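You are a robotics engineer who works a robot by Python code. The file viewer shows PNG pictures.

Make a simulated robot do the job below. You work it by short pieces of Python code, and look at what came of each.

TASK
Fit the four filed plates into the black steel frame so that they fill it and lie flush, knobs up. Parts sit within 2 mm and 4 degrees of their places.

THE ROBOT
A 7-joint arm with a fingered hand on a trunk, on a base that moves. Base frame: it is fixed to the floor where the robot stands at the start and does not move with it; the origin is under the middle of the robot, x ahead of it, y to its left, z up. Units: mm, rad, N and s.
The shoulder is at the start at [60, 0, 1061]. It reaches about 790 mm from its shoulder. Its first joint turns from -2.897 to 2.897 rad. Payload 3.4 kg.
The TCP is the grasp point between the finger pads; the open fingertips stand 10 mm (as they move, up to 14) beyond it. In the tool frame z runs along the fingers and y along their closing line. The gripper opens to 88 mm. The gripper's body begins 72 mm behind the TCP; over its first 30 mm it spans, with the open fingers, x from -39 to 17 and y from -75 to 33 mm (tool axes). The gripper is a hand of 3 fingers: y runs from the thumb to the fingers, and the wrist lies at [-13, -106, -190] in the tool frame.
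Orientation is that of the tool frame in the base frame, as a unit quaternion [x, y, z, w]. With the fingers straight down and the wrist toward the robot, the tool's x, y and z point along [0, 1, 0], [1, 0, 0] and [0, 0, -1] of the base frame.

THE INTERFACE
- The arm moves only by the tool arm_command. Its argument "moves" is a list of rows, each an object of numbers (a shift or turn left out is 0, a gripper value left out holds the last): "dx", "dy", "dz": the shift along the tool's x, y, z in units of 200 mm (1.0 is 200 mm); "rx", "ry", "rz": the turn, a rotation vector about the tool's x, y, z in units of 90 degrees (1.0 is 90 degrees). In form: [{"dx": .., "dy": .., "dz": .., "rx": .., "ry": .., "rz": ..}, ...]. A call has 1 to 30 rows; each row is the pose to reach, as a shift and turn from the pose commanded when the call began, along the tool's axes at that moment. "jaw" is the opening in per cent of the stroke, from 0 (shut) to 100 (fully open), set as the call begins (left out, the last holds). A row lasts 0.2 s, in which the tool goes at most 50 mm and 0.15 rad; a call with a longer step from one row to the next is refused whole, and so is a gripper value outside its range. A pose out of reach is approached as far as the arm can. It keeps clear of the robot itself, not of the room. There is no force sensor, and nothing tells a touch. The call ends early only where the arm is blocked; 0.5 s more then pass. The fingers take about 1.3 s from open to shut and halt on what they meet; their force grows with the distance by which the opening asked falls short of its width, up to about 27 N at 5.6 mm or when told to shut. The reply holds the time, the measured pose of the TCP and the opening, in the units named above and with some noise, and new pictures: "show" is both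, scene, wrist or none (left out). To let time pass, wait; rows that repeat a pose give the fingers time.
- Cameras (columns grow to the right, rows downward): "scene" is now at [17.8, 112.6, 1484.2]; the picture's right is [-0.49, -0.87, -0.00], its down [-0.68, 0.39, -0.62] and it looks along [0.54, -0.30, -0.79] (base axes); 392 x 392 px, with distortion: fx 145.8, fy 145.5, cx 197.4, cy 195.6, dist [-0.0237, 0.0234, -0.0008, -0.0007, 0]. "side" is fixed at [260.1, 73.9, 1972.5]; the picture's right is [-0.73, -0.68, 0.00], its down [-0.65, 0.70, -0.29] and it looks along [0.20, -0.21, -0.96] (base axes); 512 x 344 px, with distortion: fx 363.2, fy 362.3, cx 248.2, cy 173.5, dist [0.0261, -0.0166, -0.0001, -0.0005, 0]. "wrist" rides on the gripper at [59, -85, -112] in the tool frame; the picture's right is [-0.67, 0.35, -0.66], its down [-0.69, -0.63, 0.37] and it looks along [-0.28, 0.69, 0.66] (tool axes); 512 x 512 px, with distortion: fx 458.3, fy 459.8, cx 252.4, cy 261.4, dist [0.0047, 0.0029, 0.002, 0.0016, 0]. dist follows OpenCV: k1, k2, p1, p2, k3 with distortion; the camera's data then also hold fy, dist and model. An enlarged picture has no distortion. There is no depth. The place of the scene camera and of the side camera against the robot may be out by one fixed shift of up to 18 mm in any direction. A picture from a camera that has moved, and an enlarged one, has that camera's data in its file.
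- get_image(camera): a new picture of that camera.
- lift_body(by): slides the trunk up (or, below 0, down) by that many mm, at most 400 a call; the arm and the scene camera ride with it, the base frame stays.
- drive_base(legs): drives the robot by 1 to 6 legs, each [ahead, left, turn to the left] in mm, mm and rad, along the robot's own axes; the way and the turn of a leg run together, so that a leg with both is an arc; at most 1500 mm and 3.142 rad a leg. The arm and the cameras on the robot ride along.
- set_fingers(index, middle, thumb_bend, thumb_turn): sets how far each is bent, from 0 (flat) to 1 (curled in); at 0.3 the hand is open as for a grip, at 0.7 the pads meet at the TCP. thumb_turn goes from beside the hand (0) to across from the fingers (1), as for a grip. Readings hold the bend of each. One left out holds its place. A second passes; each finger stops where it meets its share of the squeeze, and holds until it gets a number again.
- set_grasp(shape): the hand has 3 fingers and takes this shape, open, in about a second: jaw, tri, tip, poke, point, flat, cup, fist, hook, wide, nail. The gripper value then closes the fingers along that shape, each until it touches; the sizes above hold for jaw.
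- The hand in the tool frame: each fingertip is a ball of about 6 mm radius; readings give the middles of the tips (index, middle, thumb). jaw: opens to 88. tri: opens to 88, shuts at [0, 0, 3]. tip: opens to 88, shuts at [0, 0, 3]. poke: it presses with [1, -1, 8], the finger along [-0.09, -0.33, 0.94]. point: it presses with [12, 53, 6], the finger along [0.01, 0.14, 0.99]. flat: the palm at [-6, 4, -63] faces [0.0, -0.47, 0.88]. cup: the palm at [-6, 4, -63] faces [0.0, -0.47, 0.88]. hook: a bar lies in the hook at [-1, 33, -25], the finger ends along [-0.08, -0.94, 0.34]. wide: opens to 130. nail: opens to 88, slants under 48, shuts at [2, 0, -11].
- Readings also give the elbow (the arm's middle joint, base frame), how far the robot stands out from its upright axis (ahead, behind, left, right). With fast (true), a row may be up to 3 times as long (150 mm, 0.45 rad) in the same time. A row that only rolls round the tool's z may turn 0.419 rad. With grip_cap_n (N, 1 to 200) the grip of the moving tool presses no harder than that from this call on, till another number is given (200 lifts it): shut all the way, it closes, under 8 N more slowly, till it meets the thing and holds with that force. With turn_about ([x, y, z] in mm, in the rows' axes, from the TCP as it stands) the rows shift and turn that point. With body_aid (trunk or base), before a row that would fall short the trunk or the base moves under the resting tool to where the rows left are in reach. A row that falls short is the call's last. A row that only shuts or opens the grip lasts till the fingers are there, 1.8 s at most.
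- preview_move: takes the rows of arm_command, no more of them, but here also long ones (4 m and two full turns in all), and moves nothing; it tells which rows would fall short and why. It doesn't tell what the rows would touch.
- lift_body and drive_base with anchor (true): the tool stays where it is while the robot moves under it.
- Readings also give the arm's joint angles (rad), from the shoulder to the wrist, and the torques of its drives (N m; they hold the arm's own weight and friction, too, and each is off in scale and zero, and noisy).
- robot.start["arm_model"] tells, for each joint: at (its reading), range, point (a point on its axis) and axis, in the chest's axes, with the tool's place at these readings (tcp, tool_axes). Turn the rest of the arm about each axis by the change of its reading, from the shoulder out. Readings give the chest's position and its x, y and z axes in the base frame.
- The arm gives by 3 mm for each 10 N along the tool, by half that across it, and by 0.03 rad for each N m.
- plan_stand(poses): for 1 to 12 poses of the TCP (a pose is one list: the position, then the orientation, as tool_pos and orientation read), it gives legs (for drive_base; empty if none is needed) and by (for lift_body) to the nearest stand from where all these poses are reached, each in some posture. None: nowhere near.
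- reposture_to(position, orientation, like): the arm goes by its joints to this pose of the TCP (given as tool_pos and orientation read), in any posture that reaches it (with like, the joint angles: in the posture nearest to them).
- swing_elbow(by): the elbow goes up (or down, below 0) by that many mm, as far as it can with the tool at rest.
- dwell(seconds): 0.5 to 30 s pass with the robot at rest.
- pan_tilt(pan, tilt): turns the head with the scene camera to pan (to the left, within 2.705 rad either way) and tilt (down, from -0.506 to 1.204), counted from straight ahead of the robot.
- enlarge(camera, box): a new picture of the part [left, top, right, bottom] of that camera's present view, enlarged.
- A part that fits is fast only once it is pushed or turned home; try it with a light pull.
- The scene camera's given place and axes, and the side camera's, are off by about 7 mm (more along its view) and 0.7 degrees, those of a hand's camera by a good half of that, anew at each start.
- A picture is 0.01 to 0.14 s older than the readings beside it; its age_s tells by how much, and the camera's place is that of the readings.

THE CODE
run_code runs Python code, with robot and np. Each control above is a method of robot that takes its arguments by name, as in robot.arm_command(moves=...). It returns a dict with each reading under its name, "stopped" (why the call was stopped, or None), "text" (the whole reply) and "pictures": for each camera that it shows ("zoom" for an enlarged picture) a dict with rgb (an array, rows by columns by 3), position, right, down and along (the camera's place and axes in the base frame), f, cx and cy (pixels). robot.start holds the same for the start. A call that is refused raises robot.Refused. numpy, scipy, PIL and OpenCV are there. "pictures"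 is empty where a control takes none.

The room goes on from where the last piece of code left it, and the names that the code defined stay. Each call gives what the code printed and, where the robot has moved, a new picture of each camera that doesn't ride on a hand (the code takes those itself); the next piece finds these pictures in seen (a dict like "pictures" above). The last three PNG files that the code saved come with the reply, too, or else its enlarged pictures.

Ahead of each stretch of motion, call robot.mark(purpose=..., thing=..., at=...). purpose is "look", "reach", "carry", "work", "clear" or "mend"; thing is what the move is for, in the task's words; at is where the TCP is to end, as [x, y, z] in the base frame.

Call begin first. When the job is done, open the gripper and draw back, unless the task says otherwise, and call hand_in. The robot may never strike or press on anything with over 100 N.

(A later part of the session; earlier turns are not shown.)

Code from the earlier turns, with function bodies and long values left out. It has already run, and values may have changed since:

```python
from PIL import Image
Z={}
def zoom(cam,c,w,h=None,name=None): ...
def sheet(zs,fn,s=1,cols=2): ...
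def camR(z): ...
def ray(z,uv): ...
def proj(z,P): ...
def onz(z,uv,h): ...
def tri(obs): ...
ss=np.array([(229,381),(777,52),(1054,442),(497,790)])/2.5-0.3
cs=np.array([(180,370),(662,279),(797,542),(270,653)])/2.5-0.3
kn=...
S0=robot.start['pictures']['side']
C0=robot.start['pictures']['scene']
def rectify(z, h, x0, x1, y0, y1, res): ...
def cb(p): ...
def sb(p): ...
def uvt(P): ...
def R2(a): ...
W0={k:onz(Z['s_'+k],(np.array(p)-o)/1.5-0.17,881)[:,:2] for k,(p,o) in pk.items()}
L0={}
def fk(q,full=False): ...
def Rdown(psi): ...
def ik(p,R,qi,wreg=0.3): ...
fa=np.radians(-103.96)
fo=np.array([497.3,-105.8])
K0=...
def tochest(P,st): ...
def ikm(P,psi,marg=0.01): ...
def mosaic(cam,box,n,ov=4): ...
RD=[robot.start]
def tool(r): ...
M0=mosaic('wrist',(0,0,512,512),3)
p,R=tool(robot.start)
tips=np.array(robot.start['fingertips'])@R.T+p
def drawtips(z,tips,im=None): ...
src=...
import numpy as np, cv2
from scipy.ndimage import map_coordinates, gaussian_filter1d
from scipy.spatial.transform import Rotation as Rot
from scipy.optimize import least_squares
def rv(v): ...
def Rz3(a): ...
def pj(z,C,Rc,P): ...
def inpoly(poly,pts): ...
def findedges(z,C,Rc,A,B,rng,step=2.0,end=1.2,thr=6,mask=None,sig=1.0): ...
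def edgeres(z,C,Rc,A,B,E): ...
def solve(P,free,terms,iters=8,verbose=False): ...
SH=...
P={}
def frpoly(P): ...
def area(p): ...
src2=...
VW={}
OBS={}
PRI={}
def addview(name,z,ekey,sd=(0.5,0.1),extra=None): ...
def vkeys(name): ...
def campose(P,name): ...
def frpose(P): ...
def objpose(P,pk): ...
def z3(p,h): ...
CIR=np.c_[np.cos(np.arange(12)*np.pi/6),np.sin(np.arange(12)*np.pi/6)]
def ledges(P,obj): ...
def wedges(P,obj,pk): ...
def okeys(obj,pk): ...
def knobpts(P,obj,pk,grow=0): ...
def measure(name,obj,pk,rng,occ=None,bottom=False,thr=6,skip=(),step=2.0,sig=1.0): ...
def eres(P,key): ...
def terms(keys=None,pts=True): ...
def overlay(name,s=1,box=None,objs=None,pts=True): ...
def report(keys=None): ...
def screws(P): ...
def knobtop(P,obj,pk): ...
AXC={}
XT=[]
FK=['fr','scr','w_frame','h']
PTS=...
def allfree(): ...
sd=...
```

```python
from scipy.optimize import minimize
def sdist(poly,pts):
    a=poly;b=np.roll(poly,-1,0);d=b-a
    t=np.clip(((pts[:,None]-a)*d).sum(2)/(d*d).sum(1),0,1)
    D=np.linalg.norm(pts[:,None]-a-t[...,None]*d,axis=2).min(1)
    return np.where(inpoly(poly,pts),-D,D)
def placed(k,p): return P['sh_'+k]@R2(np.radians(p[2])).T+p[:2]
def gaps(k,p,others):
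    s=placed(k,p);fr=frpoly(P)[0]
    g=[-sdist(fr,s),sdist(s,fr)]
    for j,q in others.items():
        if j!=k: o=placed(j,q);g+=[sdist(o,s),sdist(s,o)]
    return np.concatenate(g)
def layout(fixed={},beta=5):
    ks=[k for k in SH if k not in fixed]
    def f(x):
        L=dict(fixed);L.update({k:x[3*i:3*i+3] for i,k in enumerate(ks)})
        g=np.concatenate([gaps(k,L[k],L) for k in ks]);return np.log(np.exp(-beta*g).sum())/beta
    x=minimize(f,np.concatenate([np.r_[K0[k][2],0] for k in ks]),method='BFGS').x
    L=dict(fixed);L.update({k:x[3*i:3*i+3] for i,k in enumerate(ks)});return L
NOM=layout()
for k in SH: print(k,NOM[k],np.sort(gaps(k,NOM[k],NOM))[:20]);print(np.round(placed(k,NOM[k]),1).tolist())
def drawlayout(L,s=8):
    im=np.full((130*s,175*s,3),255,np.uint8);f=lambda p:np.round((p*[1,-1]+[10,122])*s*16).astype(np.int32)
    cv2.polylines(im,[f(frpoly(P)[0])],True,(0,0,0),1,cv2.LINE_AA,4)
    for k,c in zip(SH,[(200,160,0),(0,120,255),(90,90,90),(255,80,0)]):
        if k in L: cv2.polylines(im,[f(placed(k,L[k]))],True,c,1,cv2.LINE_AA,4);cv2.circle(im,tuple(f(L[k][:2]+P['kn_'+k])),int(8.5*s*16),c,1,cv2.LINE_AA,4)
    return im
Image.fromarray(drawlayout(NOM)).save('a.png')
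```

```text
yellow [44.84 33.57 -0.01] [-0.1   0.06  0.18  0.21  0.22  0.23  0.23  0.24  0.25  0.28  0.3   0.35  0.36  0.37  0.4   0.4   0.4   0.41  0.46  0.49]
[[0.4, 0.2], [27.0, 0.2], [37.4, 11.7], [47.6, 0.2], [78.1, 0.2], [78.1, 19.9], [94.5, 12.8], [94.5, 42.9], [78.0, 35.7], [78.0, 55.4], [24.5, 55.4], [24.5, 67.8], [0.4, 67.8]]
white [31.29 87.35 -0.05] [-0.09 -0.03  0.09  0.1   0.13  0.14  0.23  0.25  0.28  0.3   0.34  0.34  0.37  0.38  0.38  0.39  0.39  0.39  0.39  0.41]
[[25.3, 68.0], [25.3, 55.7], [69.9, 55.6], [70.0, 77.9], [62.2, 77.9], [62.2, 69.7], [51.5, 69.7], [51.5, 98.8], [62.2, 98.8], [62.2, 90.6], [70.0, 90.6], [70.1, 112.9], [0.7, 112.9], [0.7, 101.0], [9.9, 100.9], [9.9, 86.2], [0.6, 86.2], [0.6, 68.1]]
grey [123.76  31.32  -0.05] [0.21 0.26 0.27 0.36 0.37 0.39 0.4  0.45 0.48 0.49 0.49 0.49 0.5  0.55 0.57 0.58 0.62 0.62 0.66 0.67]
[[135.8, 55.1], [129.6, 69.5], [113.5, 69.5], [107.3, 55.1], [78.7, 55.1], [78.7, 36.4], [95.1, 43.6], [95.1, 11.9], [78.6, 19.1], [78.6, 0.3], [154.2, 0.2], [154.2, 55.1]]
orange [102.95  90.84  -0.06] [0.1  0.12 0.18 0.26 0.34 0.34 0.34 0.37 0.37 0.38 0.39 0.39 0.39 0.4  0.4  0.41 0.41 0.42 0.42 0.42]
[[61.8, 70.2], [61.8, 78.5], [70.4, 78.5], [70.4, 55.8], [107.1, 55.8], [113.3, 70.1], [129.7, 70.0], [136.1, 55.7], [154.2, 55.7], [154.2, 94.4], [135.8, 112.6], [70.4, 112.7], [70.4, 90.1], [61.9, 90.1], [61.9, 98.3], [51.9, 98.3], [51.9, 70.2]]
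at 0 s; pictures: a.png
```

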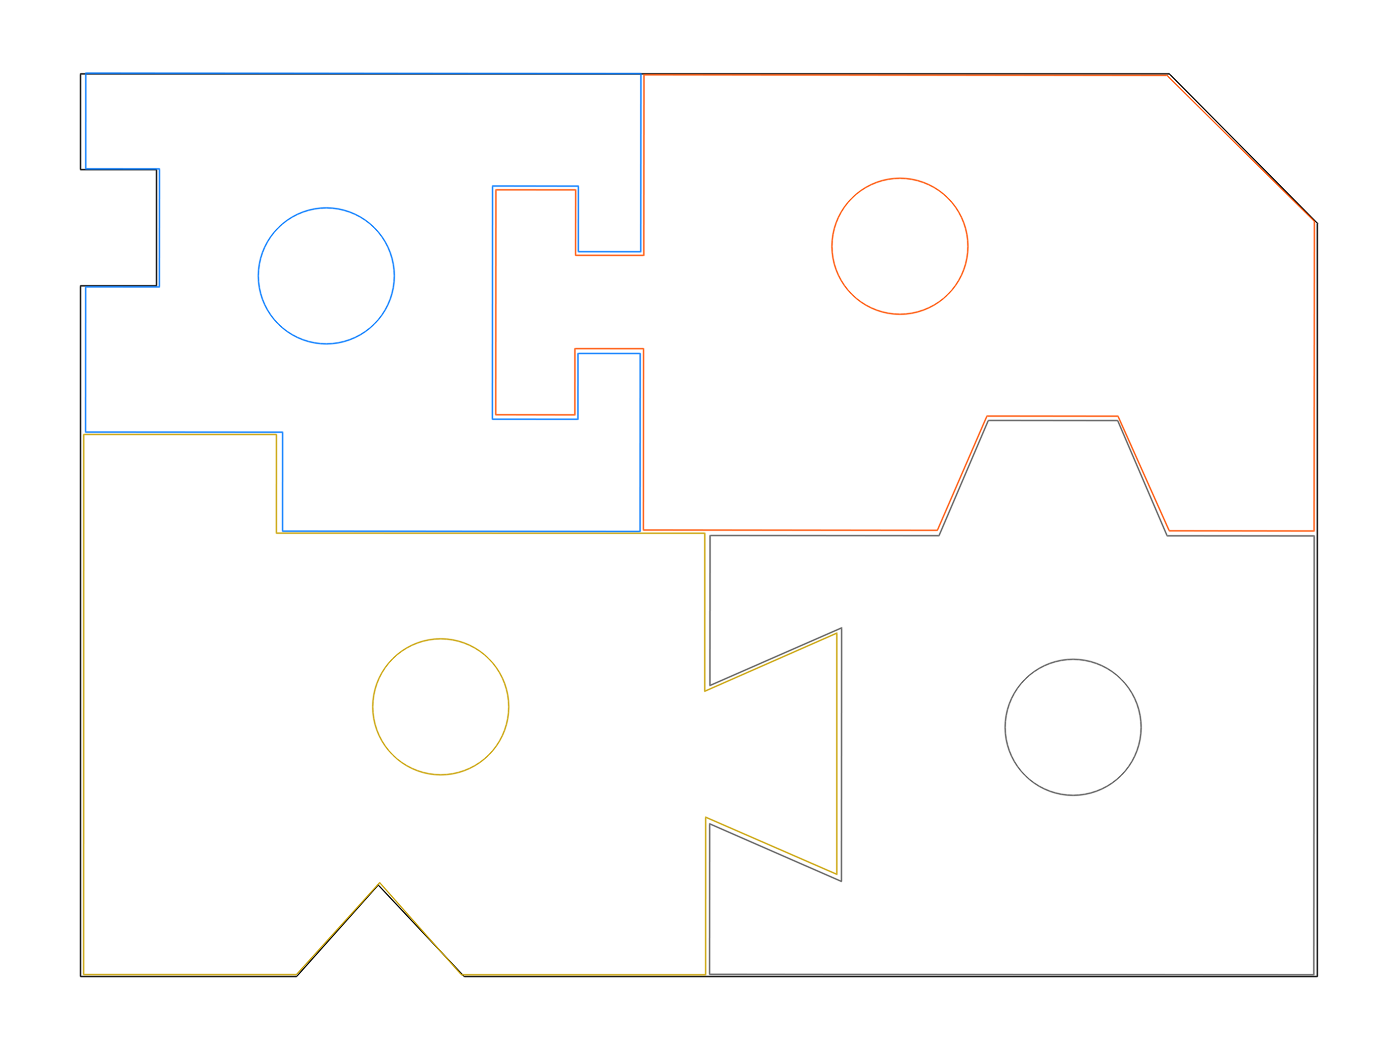

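```python
def show(r,keys=('stopped','time_s','tool_pos','orientation','width','bend','fingertips','joint angles','joint torques','robot x, y, heading','chest position')):
    RD.append(r)
    for k in keys:
        if k in r: print(k,r[k],end='; ')
    print()
robot.mark(purpose='reach',thing='orange plate',at=[348,-354,1166])
r=robot.drive_base(legs=[[100,-60,0]]);show(r);print(r['text'])
z=robot.get_image(camera='wrist')['pictures']['wrist'];p,R=tool(r);print(R.T@(z['position']-p),camR(z)@R)
```

```text
stopped None; time_s 1.3; tool_pos [349.3, -356.2, 1167.2]; orientation [0.707, 0.708, 0.002, 0.0]; width 87.5; bend [0.3, 0.3, 0.3, 0.97]; fingertips [[5.5, 49.3, 2.0], [-9.1, 50.8, 3.0], [0.0, -49.7, 0.8]]; joint angles [-0.768, -1.148, -0.929, 1.681, -0.766, 1.485, -0.342]; joint torques [-0.26, 7.32, 5.12, -2.07, 0.12, -0.57, 0.01]; robot x, y, heading [99.3, -64.6, 0.001]; chest position [99.6, -61.6, 1060.8]; 
time_s: 1.3
tool_pos: [349.3, -356.2, 1167.2]
orientation: [0.707, 0.708, 0.002, 0.0]
width: 87.5
shape: jaw
bend: [0.3, 0.3, 0.3, 0.97]
fingertips: [[5.5, 49.3, 2.0], [-9.1, 50.8, 3.0], [0.0, -49.7, 0.8]]
joint angles: [-0.768, -1.148, -0.929, 1.681, -0.766, 1.485, -0.342]
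joint torques: [-0.26, 7.32, 5.12, -2.07, 0.12, -0.57, 0.01]
elbow: [15.7, -239.5, 1187.3]
trunk travel left (down, up): [-534.0, 56.0]
robot x, y, heading: [99.3, -64.6, 0.001]
stands out: [311.0, 262.0, 280.0, 350.0]
chest position: [99.6, -61.6, 1060.8]
chest axes: [[1.0, 0.0, 0.0018], [0.0, 1.0, -0.0004], [-0.0018, 0.0004, 1.0]]
head pan, tilt: [-0.517, 0.908]
[  59.94  -86.   -112.57] [[-0.67  0.35 -0.66]
 [-0.68 -0.63  0.36]
 [-0.29  0.69  0.66]]
at 1 s; pictures: scene, side
```

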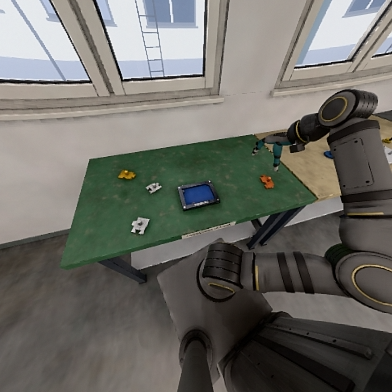

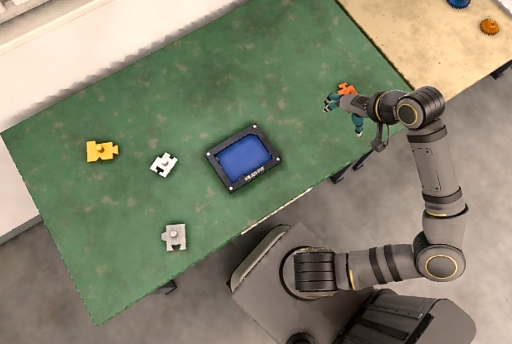

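```python
M1=mosaic('wrist',(0,0,512,512),3)
Z['c1_frame']=zoom('scene',(199,195),66)
CMD=[np.array([349.6,-355.3,1167.3]),Rdown(0.)]
def mj(t): return t*t*(3-2*t)
def rows_from(poses,base=None):
    p0,R0=base or CMD;out=[]
    for p,R in poses:
        d=R0.T@(p-p0)/200;w=Rot.from_matrix(R0.T@R).as_rotvec()/(np.pi/2)
        out.append(dict(dx=float(d[0]),dy=float(d[1]),dz=float(d[2]),rx=float(w[0]),ry=float(w[1]),rz=float(w[2])))
    return out
def path(ctrl,R1,n=None,vmax=38,wmax=0.125,start=None,rspan=(0,1),yawdir=None):
    """Bezier from the commanded pose through control points; eased."""
    p0,R0=start or CMD;C=np.array([p0]+[np.array(c,float) for c in ctrl]);m=len(C)-1
    from math import comb
    t=np.linspace(0,1,400);Bz=sum(comb(m,i)*(t**i*(1-t)**(m-i))[:,None]*C[i] for i in range(m+1))
    s=np.r_[0,np.cumsum(np.linalg.norm(np.diff(Bz,axis=0),axis=1))];w=Rot.from_matrix(R0.T@R1).as_rotvec()
    def ease(u,a=0.25):
        v=1/(1-a);return np.where(u<a,v*u*u/(2*a),np.where(u>1-a,1-v*(1-u)**2/(2*a),v*(u-a/2)))
    if n is None: n=max(2,int(np.ceil(max(s[-1]/vmax,np.linalg.norm(w)/wmax/(rspan[1]-rspan[0]))/0.75)))
    u=np.arange(1,n+1)/n;e=ease(u);er=ease(np.clip((u-rspan[0])/(rspan[1]-rspan[0]),0,1))
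    return [(np.array([np.interp(a*s[-1],s,Bz[:,j]) for j in range(3)]),R0@rv(w*b)) for a,b in zip(e,er)]
def go(poses,**kw):
    r=robot.arm_command(moves=rows_from(poses),**kw);CMD[0],CMD[1]=poses[-1][0].copy(),poses[-1][1].copy()
    show(r,('stopped','time_s','tool_pos','width','fingertips','joint angles','joint torques'))
    p,R=tool(r);print('  read-cmd',p-CMD[0],np.degrees(Rot.from_matrix(R@CMD[1].T).as_rotvec()))
    if r['stopped'] or 'short' in r['text']: print(r['text'])
    return r
def knobw(k): 
    R,t=objpose(P,'w_'+k);return t+R@np.r_[P['kn_'+k],0]
kw_=knobw('orange');print(kw_)
Rg=Rdown(np.radians(-62));hov=kw_+[0,0,60]+Rg[:,0]*2
ps=path([hov+[0,40,110],hov],Rg);print(len(ps))
print(robot.preview_move(moves=rows_from(ps))['text'])
sheet([M1],'a.png',s=0.6,cols=1)
```

```text
[ 419.51 -604.34  879.39]
13
every row is in reach
fingertips at the last pose, as now bent (base frame): [[451.0, -645.0, 938.0], [439.0, -652.0, 937.0], [400.0, -559.0, 939.0]]
at 1 s; pictures: scene, side, a.png
```

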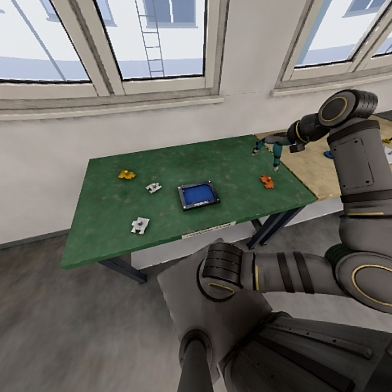

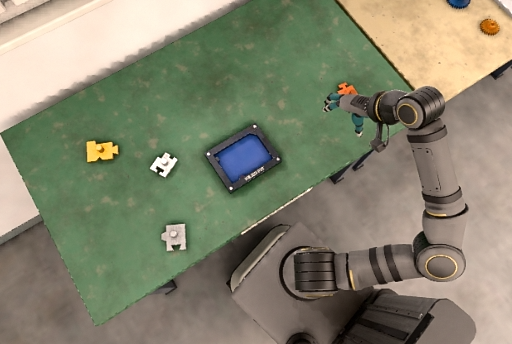

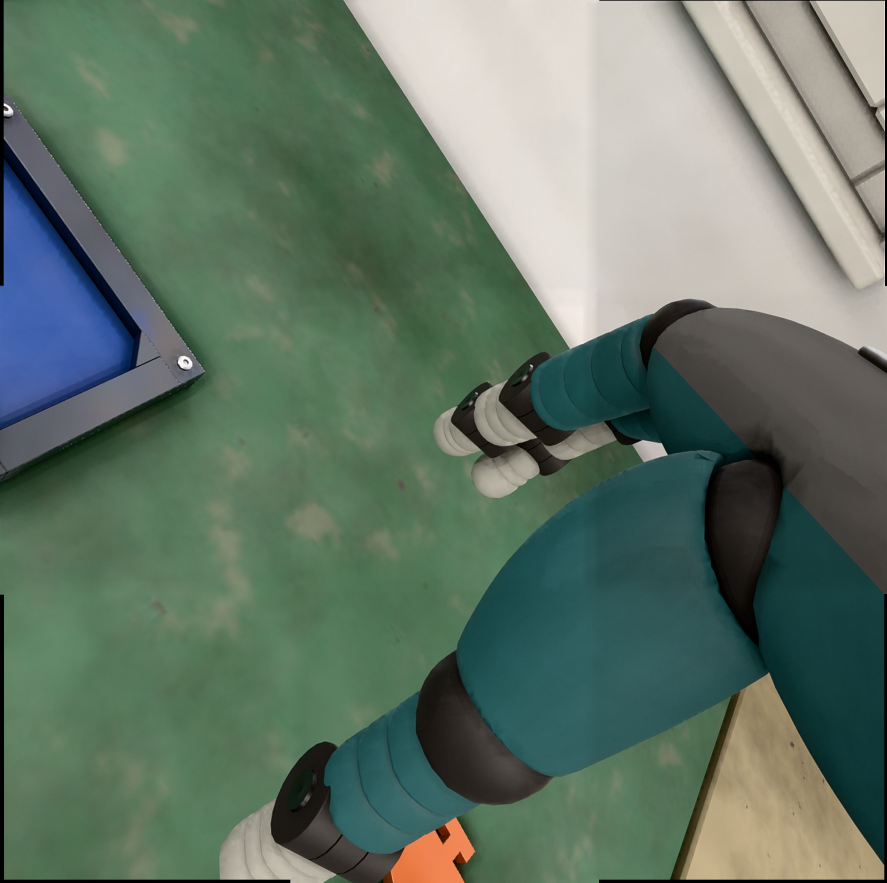

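```python
hov=kw_+[0,0,52]+Rg[:,0]*2
robot.mark(purpose='reach',thing='orange plate',at=[float(x) for x in kw_+[0,0,14]])
r=go(path([hov+[0,40,110],hov],Rg),jaw=46)
M2=mosaic('wrist',(0,0,512,512),3)
p,R=tool(r);print(R.T@(M2['position']-p))
addview('w1',M1,'e_wrist',(0.7,0.1));addview('w2',M2,'e_wrist',(0.7,0.1))
tips=np.array(r['fingertips'])@R.T+p
Image.fromarray(drawtips(M2,tips,overlay('w2',objs=[('orange','w_orange')]))).save('a.png')
```

```text
stopped None; time_s 4.6; tool_pos [420.9, -604.0, 932.9]; width 39.9; fingertips [[5.4, 26.2, 3.2], [-9.2, 25.8, 3.0], [0.3, -26.4, 3.1]]; joint angles [-1.318, -1.15, -1.894, 1.286, -1.415, 0.834, 0.593]; joint torques [-0.03, 12.99, 5.2, -2.69, -0.17, -0.46, 0.06]; 
  read-cmd [-0.37 -0.6   1.51] [-0.03 -0.36 -0.23]
[  58.57  -84.6  -113.18]
at 5 s; pictures: scene, side, a.png
```

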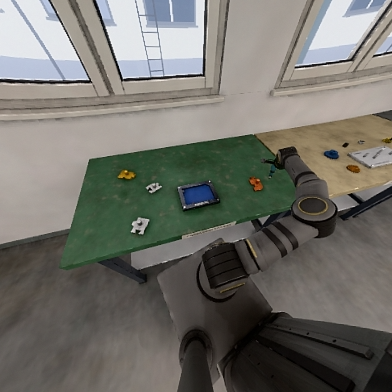

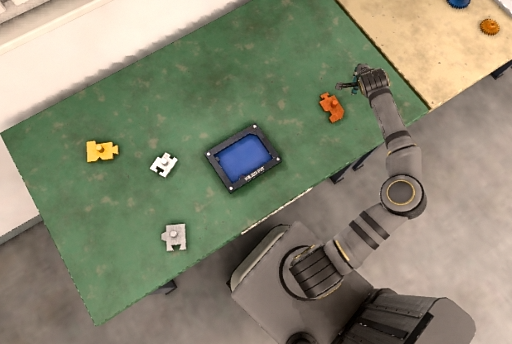

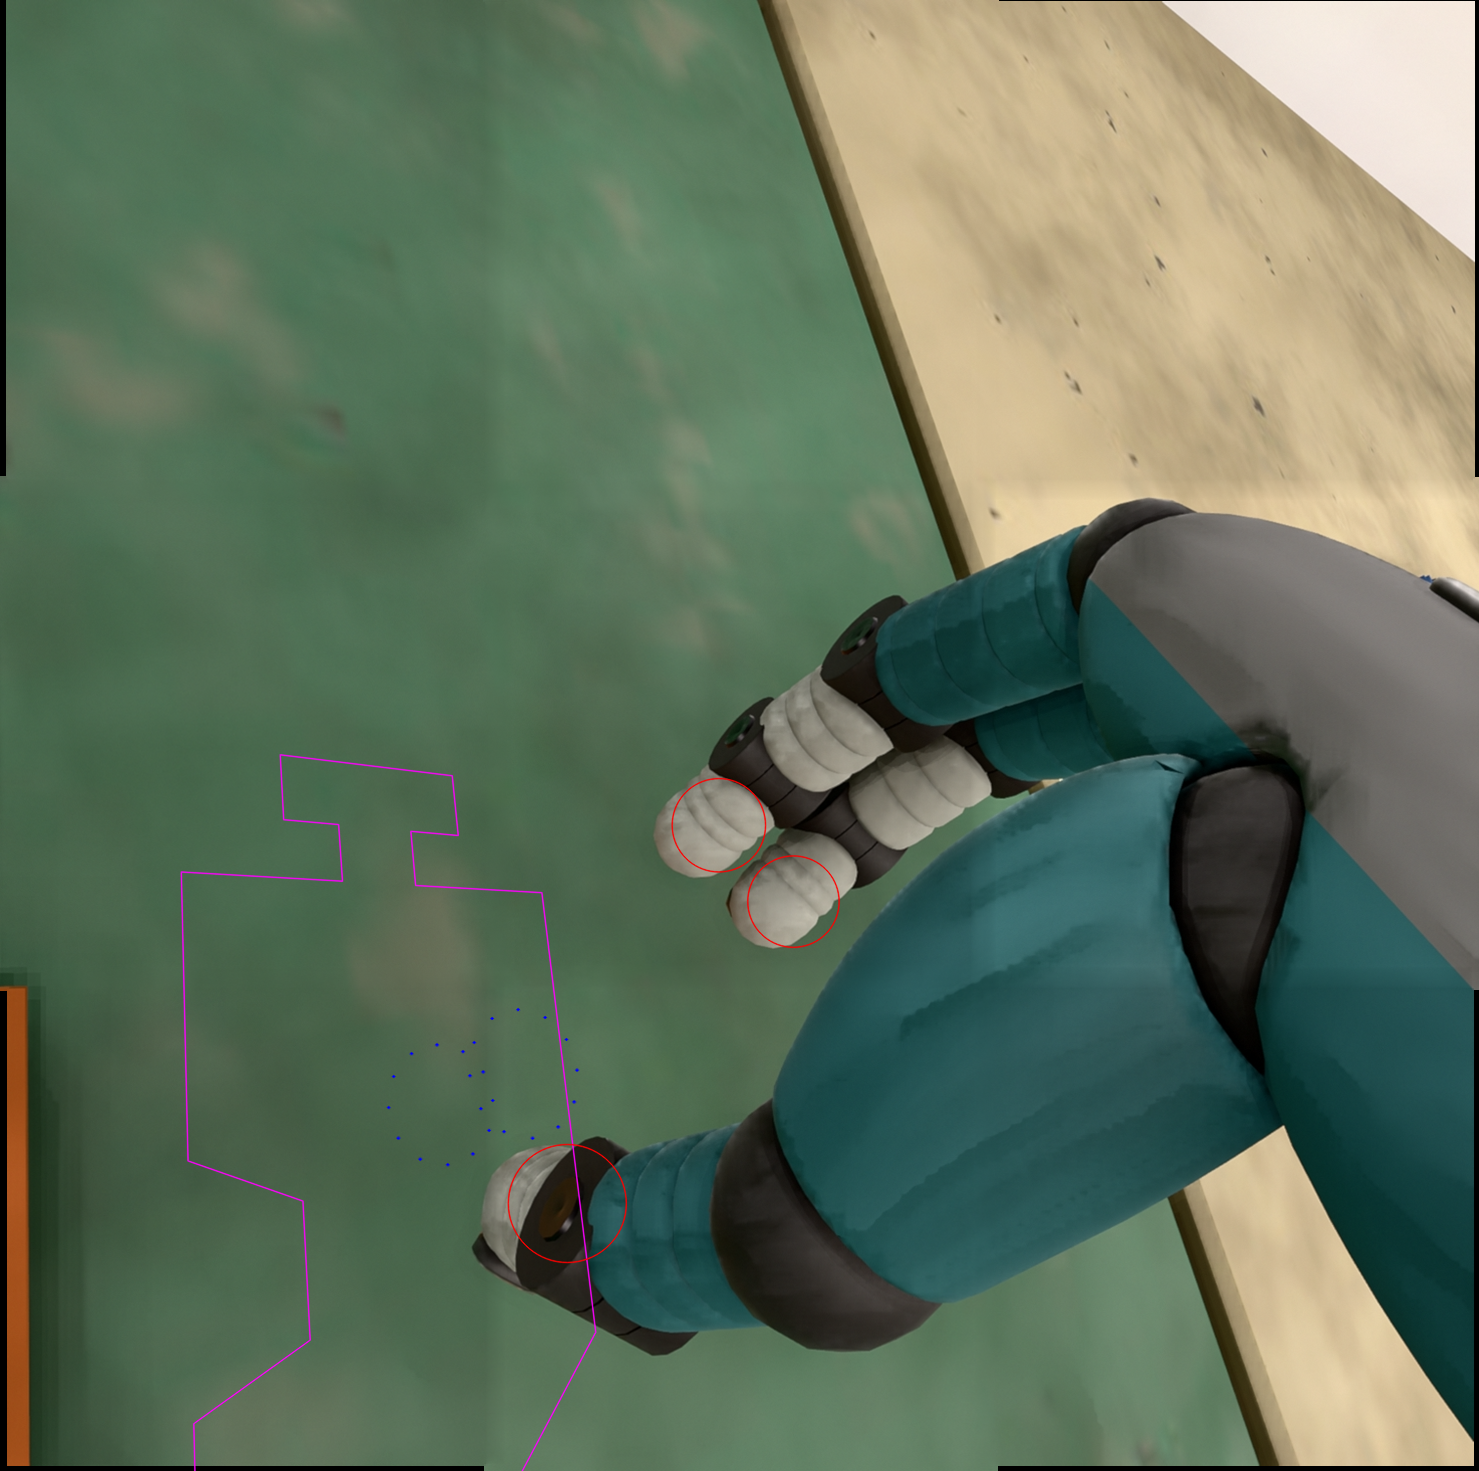

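```python
Z['s2_orange']=zoom('side',(333,105),80);Z['c2_orange']=zoom('scene',(256,184),60)
S2=robot.get_image(camera='side')['pictures']['side']
d=np.abs(S2['rgb'].astype(int)-S0['rgb'].astype(int)).sum(2)
sheet([Z['s2_orange'],Z['c2_orange'],np.clip(d,0,255).astype(np.uint8)[...,None].repeat(3,2)],'a.png',s=1.5)
```

```text
at 5 s; pictures: a.png
```

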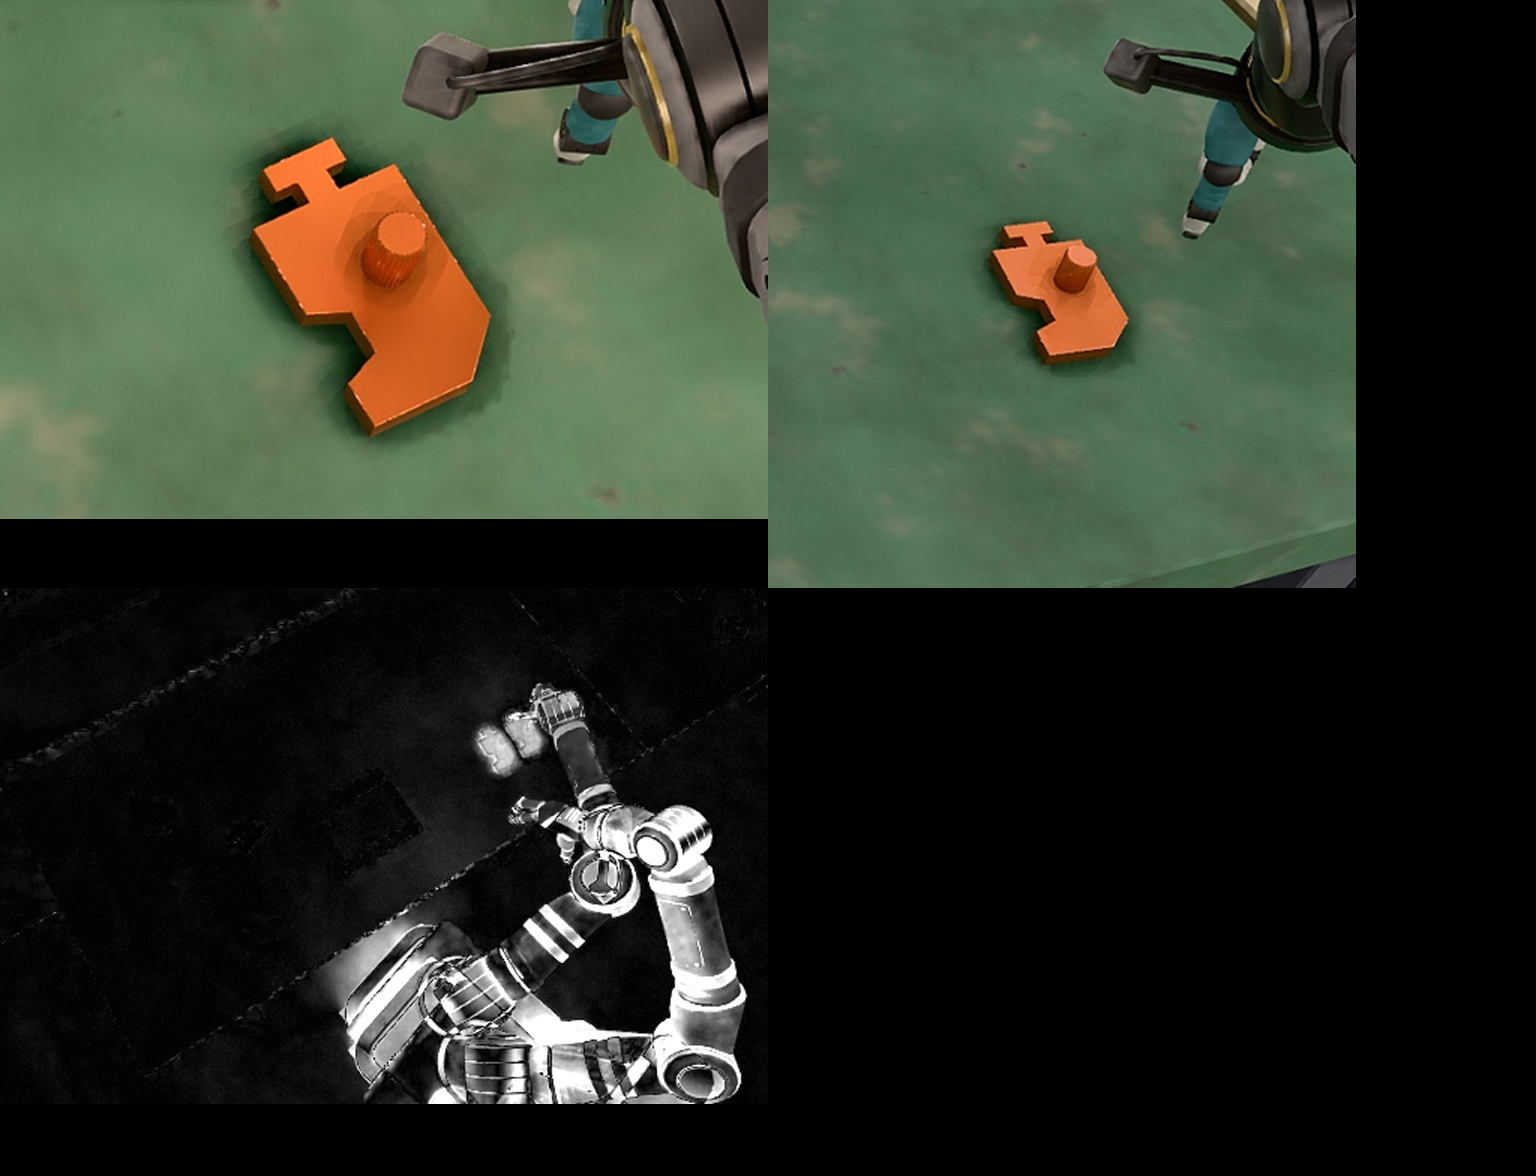

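```python
addview('s2_orange',Z['s2_orange'],'e_side',(0.001,0.002));addview('cc2_orange',Z['c2_orange'],'e_scene',(1.5,0.15))
def back(name,uv,h):
    C,Rc=campose(P,name);z=VW[name]['z'];uv=np.atleast_2d(uv)
    d=np.c_[(uv-[z['cx'],z['cy']])/z['f'],np.ones(len(uv))]@Rc
    return C+d*((h-C[2])/d[:,2])[:,None]
k2=back('s2_orange',np.array([402,233])/1.5,901)[0]
P['w2_orange']=np.r_[k2[:2]-R2(np.radians(158.4))@P['kn_orange'],158.4]
for rng in (3,1.5,0.9):
    measure('s2_orange','orange','w2_orange',rng);solve(P,['w2_orange'],terms([('s2_orange','orange','w2_orange')],False))
print(P['w2_orange'],P['w2_orange']-P['w_orange'])
def knobw(k,pk=None):
    R,t=objpose(P,pk or 'w_'+k);return t+R@np.r_[P['kn_'+k],0]
kw_=knobw('orange','w2_orange');print(kw_)
sheet([overlay('s2_orange',1.5),overlay('cc2_orange',1.5,objs=[('orange','w2_orange')])],'b.png')
hov=kw_+[0,0,42]+Rg[:,0]*2
robot.mark(purpose='reach',thing='orange plate',at=[float(x) for x in kw_+[0,0,14]])
r=go(path([hov+[0,0,12],hov],Rg,n=4))
def wview(name,r,box=(0,0,512,512),n=3):
    M=mosaic('wrist',box,n);addview(name,M,'e_wrist',(0.7,0.1));VW[name]['r']=r;VW[name]['cmd']=(CMD[0].copy(),CMD[1].copy())
    p,R=tool(r);print('cam in tool',R.T@(M['position']-p),'in cmd',CMD[1].T@(M['position']-CMD[0]))
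    return M
M3=wview('w3',r)
p,R=tool(r);tips=np.array(r['fingertips'])@R.T+p
Image.fromarray(drawtips(M3,tips,overlay('w3',objs=[('orange','w2_orange')]))).save('a.png')
```

```text
[ 439.03 -533.58  159.5 ] [19.84 70.15  1.1 ]
[ 439.36 -534.18  879.39]
stopped None; time_s 6.1; tool_pos [443.7, -534.3, 923.1]; width 39.9; fingertips [[5.4, 26.2, 3.2], [-9.2, 25.8, 3.0], [0.3, -26.4, 3.1]]; joint angles [-1.26, -1.019, -1.899, 1.618, -1.531, 0.791, 0.922]; joint torques [-0.15, 10.32, 5.32, -3.33, -0.15, -0.26, 0.0]; 
  read-cmd [ 2.57 -1.06  1.71] [-0.03 -0.36 -0.23]
cam in tool [  58.54  -85.41 -112.68] in cmd [  60.06  -83.41 -114.41]
at 6 s; pictures: scene, side, b.png, a.png
```

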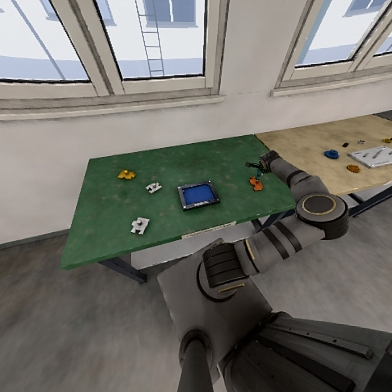

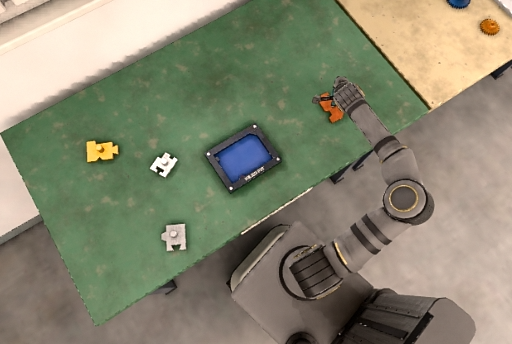

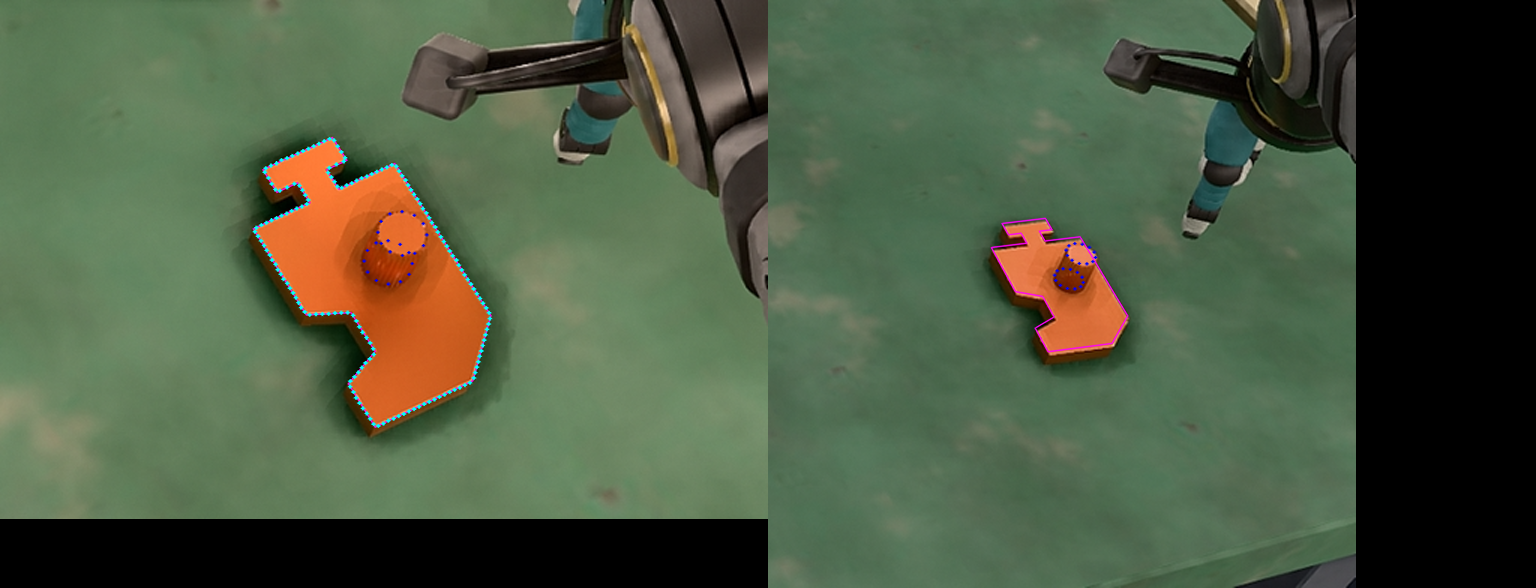

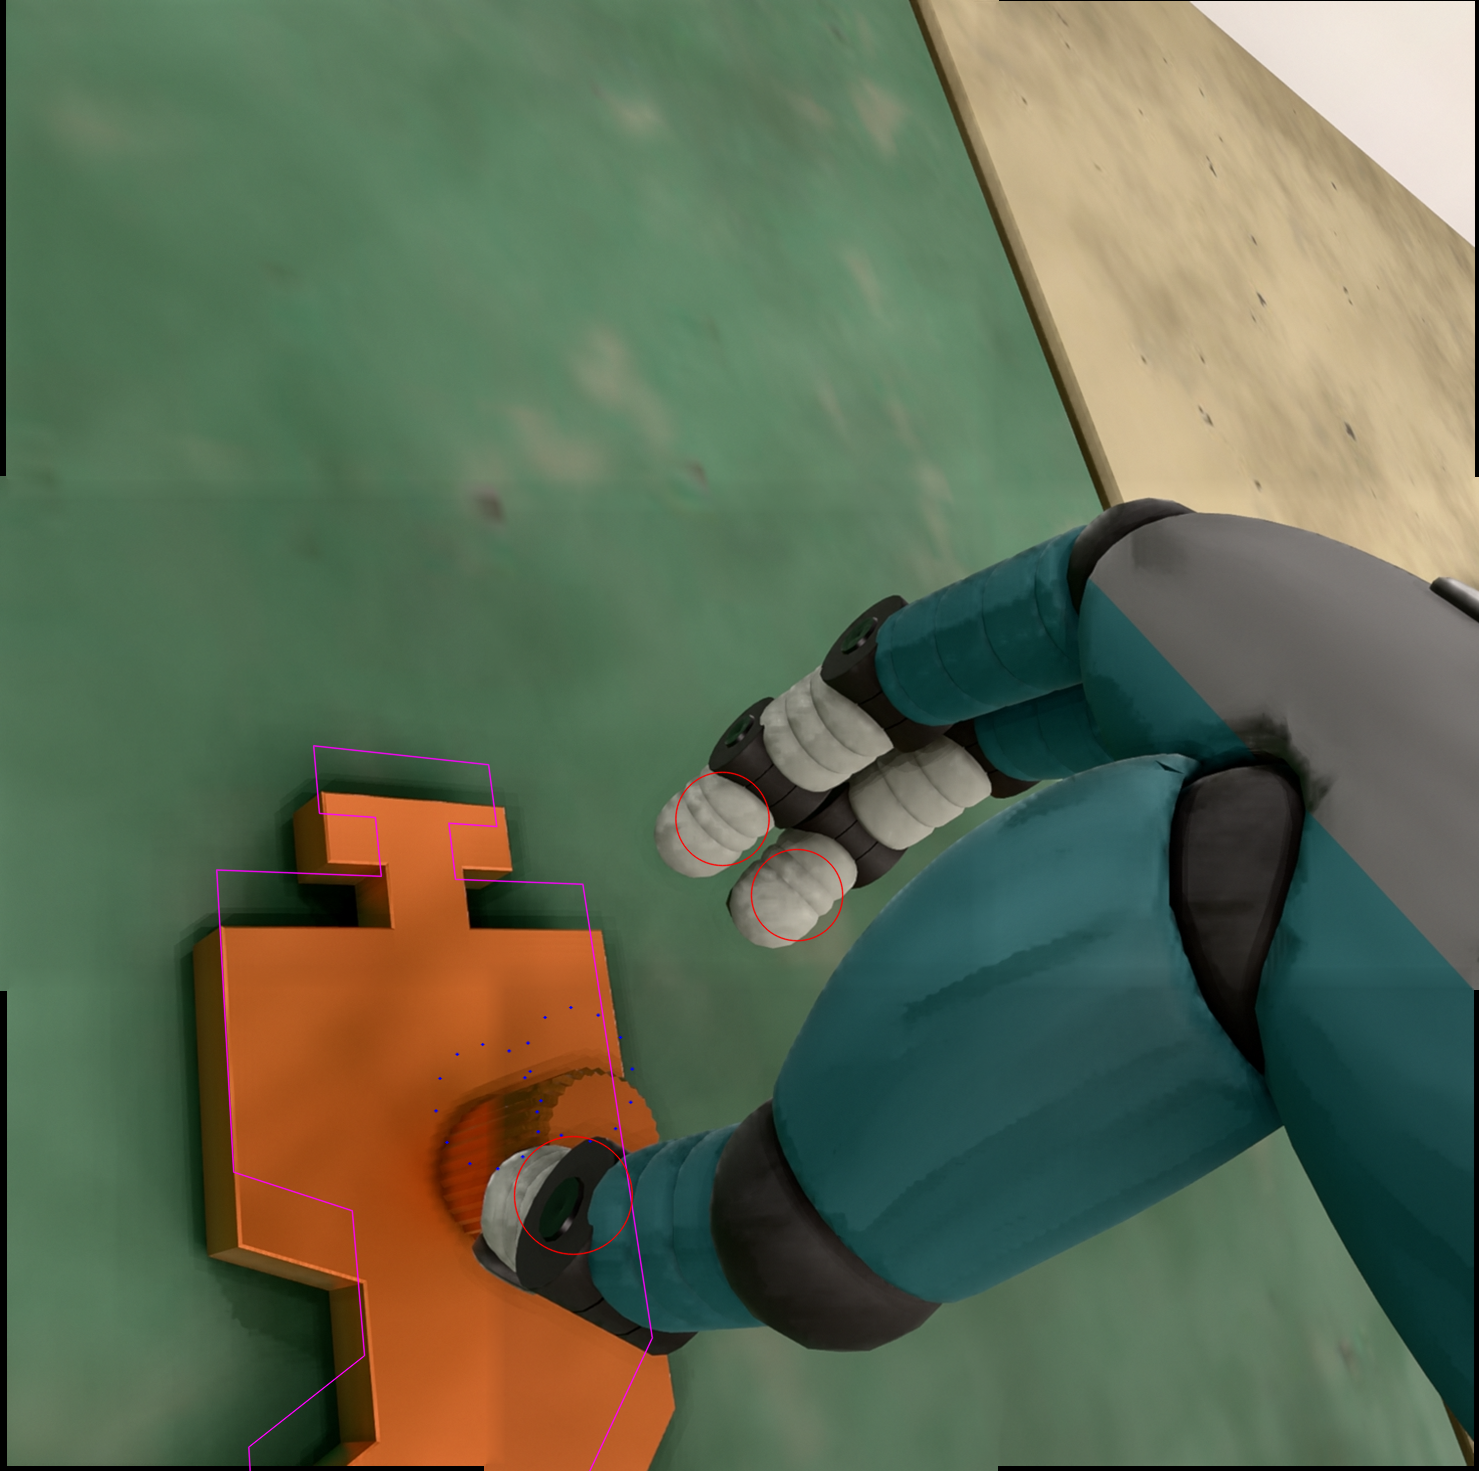

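```python
OCC46=np.array([(645,830),(700,750),(770,690),(825,650),(900,585),(1080,515),(1150,488),(1500,560),(1500,1500),(1440,1500),(1280,1140),(950,1315),(860,1360),(740,1335),(660,1365),(510,1295),(465,1250),(480,1180),(520,1140),(600,1128),(735,1115),(765,1085),(800,990),(765,955),(720,920),(690,885)],float)
for nm in('w2','w3'): VW[nm]['occ']=[OCC46]
def coarse(name,obj,pk,key,idx,rng=12,st=1.0,blur=0.6):
    z=VW[name]['z'];C,Rc=campose(P,name);A,B=wedges(P,obj,pk);n=len(A) if obj=='frame' else len(A)//2
    pxmm=z['f']/((A.mean(0)-C)@Rc[2]);g=cv2.GaussianBlur(z['rgb'].astype(np.float32),(0,0),max(1,blur*pxmm))
    gx=cv2.Sobel(g,cv2.CV_32F,1,0);gy=cv2.Sobel(g,cv2.CV_32F,0,1);m=np.ones(g.shape[:2],np.uint8)
    for h in VW[name].get('occ',[]): cv2.fillPoly(m,[np.array(h).astype(np.int32)],0)
    m[:15]=0;m[-15:]=0;m[:,:15]=0;m[:,-15:]=0
    ee=np.concatenate([np.full(max(1,int(np.linalg.norm(B[e]-A[e])/3)),e) for e in range(n)]);tt=np.concatenate([(np.arange((ee==e).sum())+.5)/(ee==e).sum() for e in range(n)])
    o=P[key].copy();best=(-1,None)
    for dx in np.arange(-rng,rng+.01,st):
        for dy in np.arange(-rng,rng+.01,st):
            P[key][idx]=o[idx]+[dx,dy];C,Rc=campose(P,name);A,B=wedges(P,obj,pk)
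            d=(pj(z,C,Rc,B)-pj(z,C,Rc,A))[ee];d/=np.linalg.norm(d,axis=1)[:,None]
            u=np.round(pj(z,C,Rc,A[ee]+tt[:,None]*(B-A)[ee])).astype(int);x=np.clip(u[:,0],0,m.shape[1]-1);y=np.clip(u[:,1],0,m.shape[0]-1)
            s=(np.sqrt(np.linalg.norm(-gx[y,x]*d[:,1:]+gy[y,x]*d[:,:1],axis=1))*m[y,x]).sum()
            if s>best[0]: best=(s,np.array([dx,dy]))
    P[key][idx]=o[idx]+best[1];return best[1]
Z['s3_orange']=zoom('side',(333,105),80);addview('s3_orange',Z['s3_orange'],'e_side',(0.001,0.002))
Z['c3_orange']=zoom('scene',(256,180),60);addview('cc3_orange',Z['c3_orange'],'e_scene',(1.5,0.15))
print(coarse('w3','orange','w2_orange','v_w3',[0,1]))
PRI['v_w3']=(np.zeros(6),np.array([8,8,8,1,1,1.]))
for rng in (2.5,1.5,0.8):
    measure('w3','orange','w2_orange',rng,bottom=rng<2);sd=solve(P,['v_w3'],terms([('w3','orange','w2_orange')],False))
print(P['v_w3'],sd)
sheet([overlay('s3_orange',1.5,objs=[('orange','w2_orange')]),drawtips(Z['c3_orange'],tips)],'b.png')
Image.fromarray(overlay('w3',1.5,(130,720,800,1471))).save('a.png')
```

```text
[ 7. -2.]
[ 6.47 -6.03 -3.56  0.55 -0.31  0.09] {'v_w3': array([0.32, 0.24, 0.26, 0.1 , 0.09, 0.05])}
at 6 s; pictures: b.png, a.png
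```

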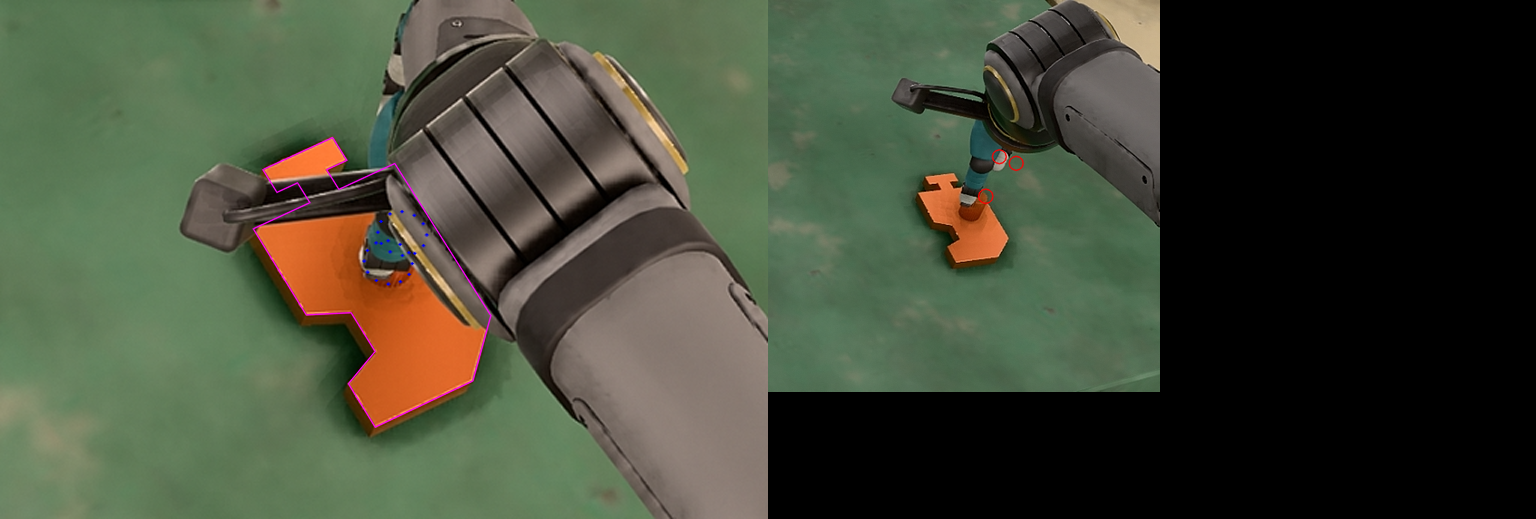

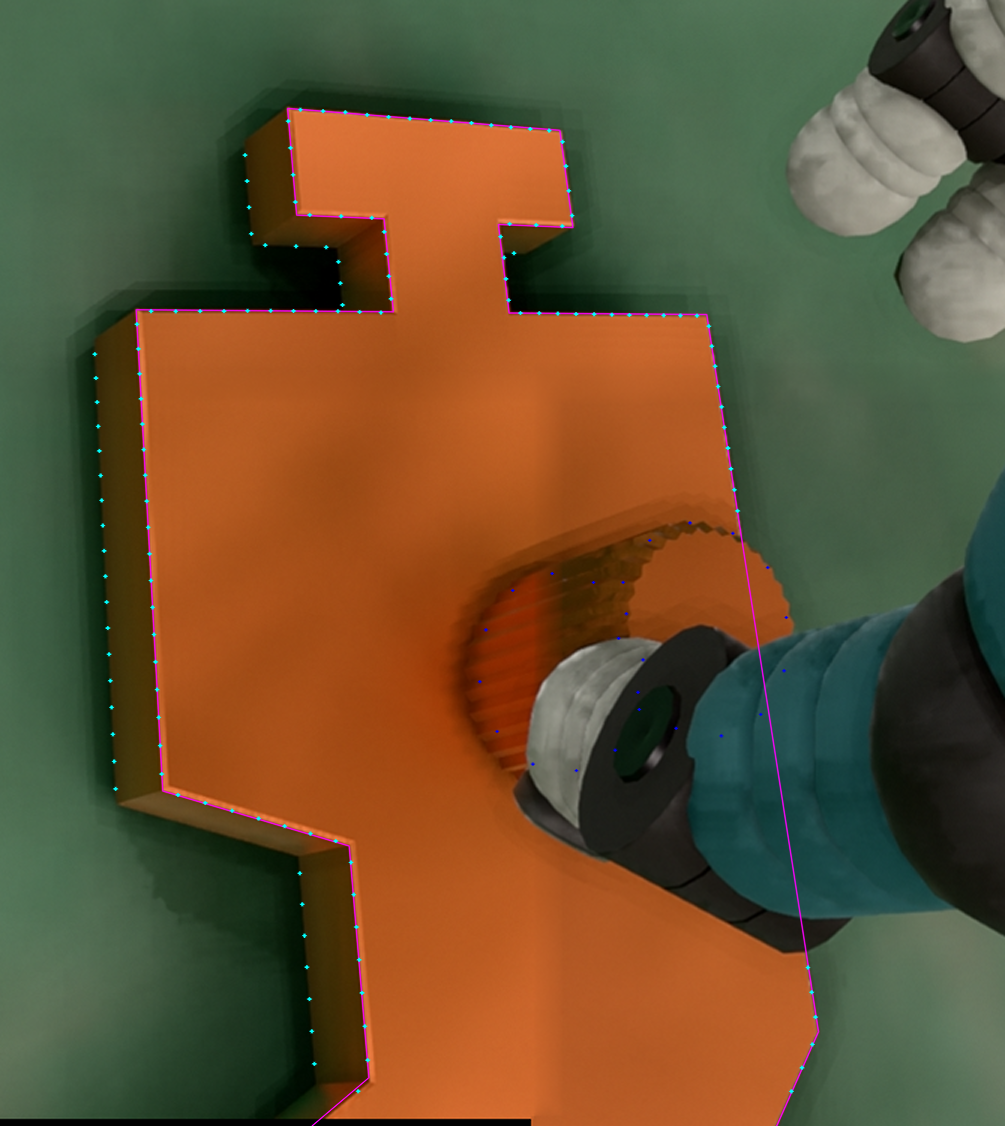

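```python
def crop(z,box,s,grid=20):
    im=cv2.resize(z['rgb'][box[1]:box[3],box[0]:box[2]],None,fx=s,fy=s,interpolation=cv2.INTER_CUBIC).copy()
    for x in range((box[0]//grid+1)*grid,box[2],grid):
        X=int((x-box[0]+.5)*s);cv2.line(im,(X,0),(X,8),(255,255,0));cv2.putText(im,str(x),(X-12,20),0,.35,(255,255,0))
    for y in range((box[1]//grid+1)*grid,box[3],grid):
        Y=int((y-box[1]+.5)*s);cv2.line(im,(0,Y),(8,Y),(255,255,0));cv2.putText(im,str(y),(10,Y+4),0,.35,(255,255,0))
    return im
def fitcirc(z,c,r,a0,a1,rng=10):
    im=z['rgb'].astype(np.float32);c=np.array(c,float)
    for it in range(3):
        pts=[]
        for a in np.radians(np.linspace(a0,a1,30)):
            d=np.array([np.cos(a),np.sin(a)]);s=np.arange(r-rng,r+rng,0.25);u=c+s[:,None]*d
            pr=cv2.remap(im,u[None,:,0].astype(np.float32),u[None,:,1].astype(np.float32),cv2.INTER_CUBIC)[0]
            g=np.linalg.norm(gaussian_filter1d(pr,4,axis=0,order=1),axis=1);pts.append(u[np.argmax(g)])
        pts=np.array(pts);x=least_squares(lambda x:np.linalg.norm(pts-x[:2],axis=1)-x[2],np.r_[c,r],loss='cauchy').x;c,r=x[:2],x[2];rng=max(3,rng/2)
    return c,r
cs_=[(M2,fitcirc(M2,(703,830),48,50,220)),(M2,fitcirc(M2,(776,900),47,50,220)),(M2,fitcirc(M2,(545,1210),62,160,260)),(M0,fitcirc(M0,(768,715),44,70,230)),(M0,fitcirc(M0,(830,787),42,40,220))]
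ims=[]
for z,(c,rr) in cs_:
    b=[int(c[0]-80),int(c[1]-80),int(c[0]+80),int(c[1]+80)];im=crop(z,b,3)
    cv2.circle(im,tuple(int(x) for x in (c-b[:2]+.5)*3),int(rr*3),(255,0,0));ims.append(im);print(c,rr)
ims.append(crop(M0,(340,1311,500,1471),3))
sheet(ims,'a.png',cols=3)
for M in (M0,M1,M2,M3): print(M['f'],M['cx'],M['cy'])
sheet([crop(Z['c_hand'],(80,110,290,280),4),crop(Z['s_hand'],(110,0,400,300),2.5)],'b.png')
```

```text
[698.04 833.2 ] 43.92113491667711
[772.97 904.09] 43.24602901202524
[ 545.6  1209.49] 63.500576495797965
[763.75 719.1 ] 40.95667983239168
[826.71 789.29] 40.42764104932816
1316.4 732.168570123344 751.1081576535289
1316.4 732.168570123344 751.1081576535289
1316.4 732.168570123344 751.1081576535289
1316.4 732.168570123344 751.1081576535289
at 6 s; pictures: a.png, b.png
```

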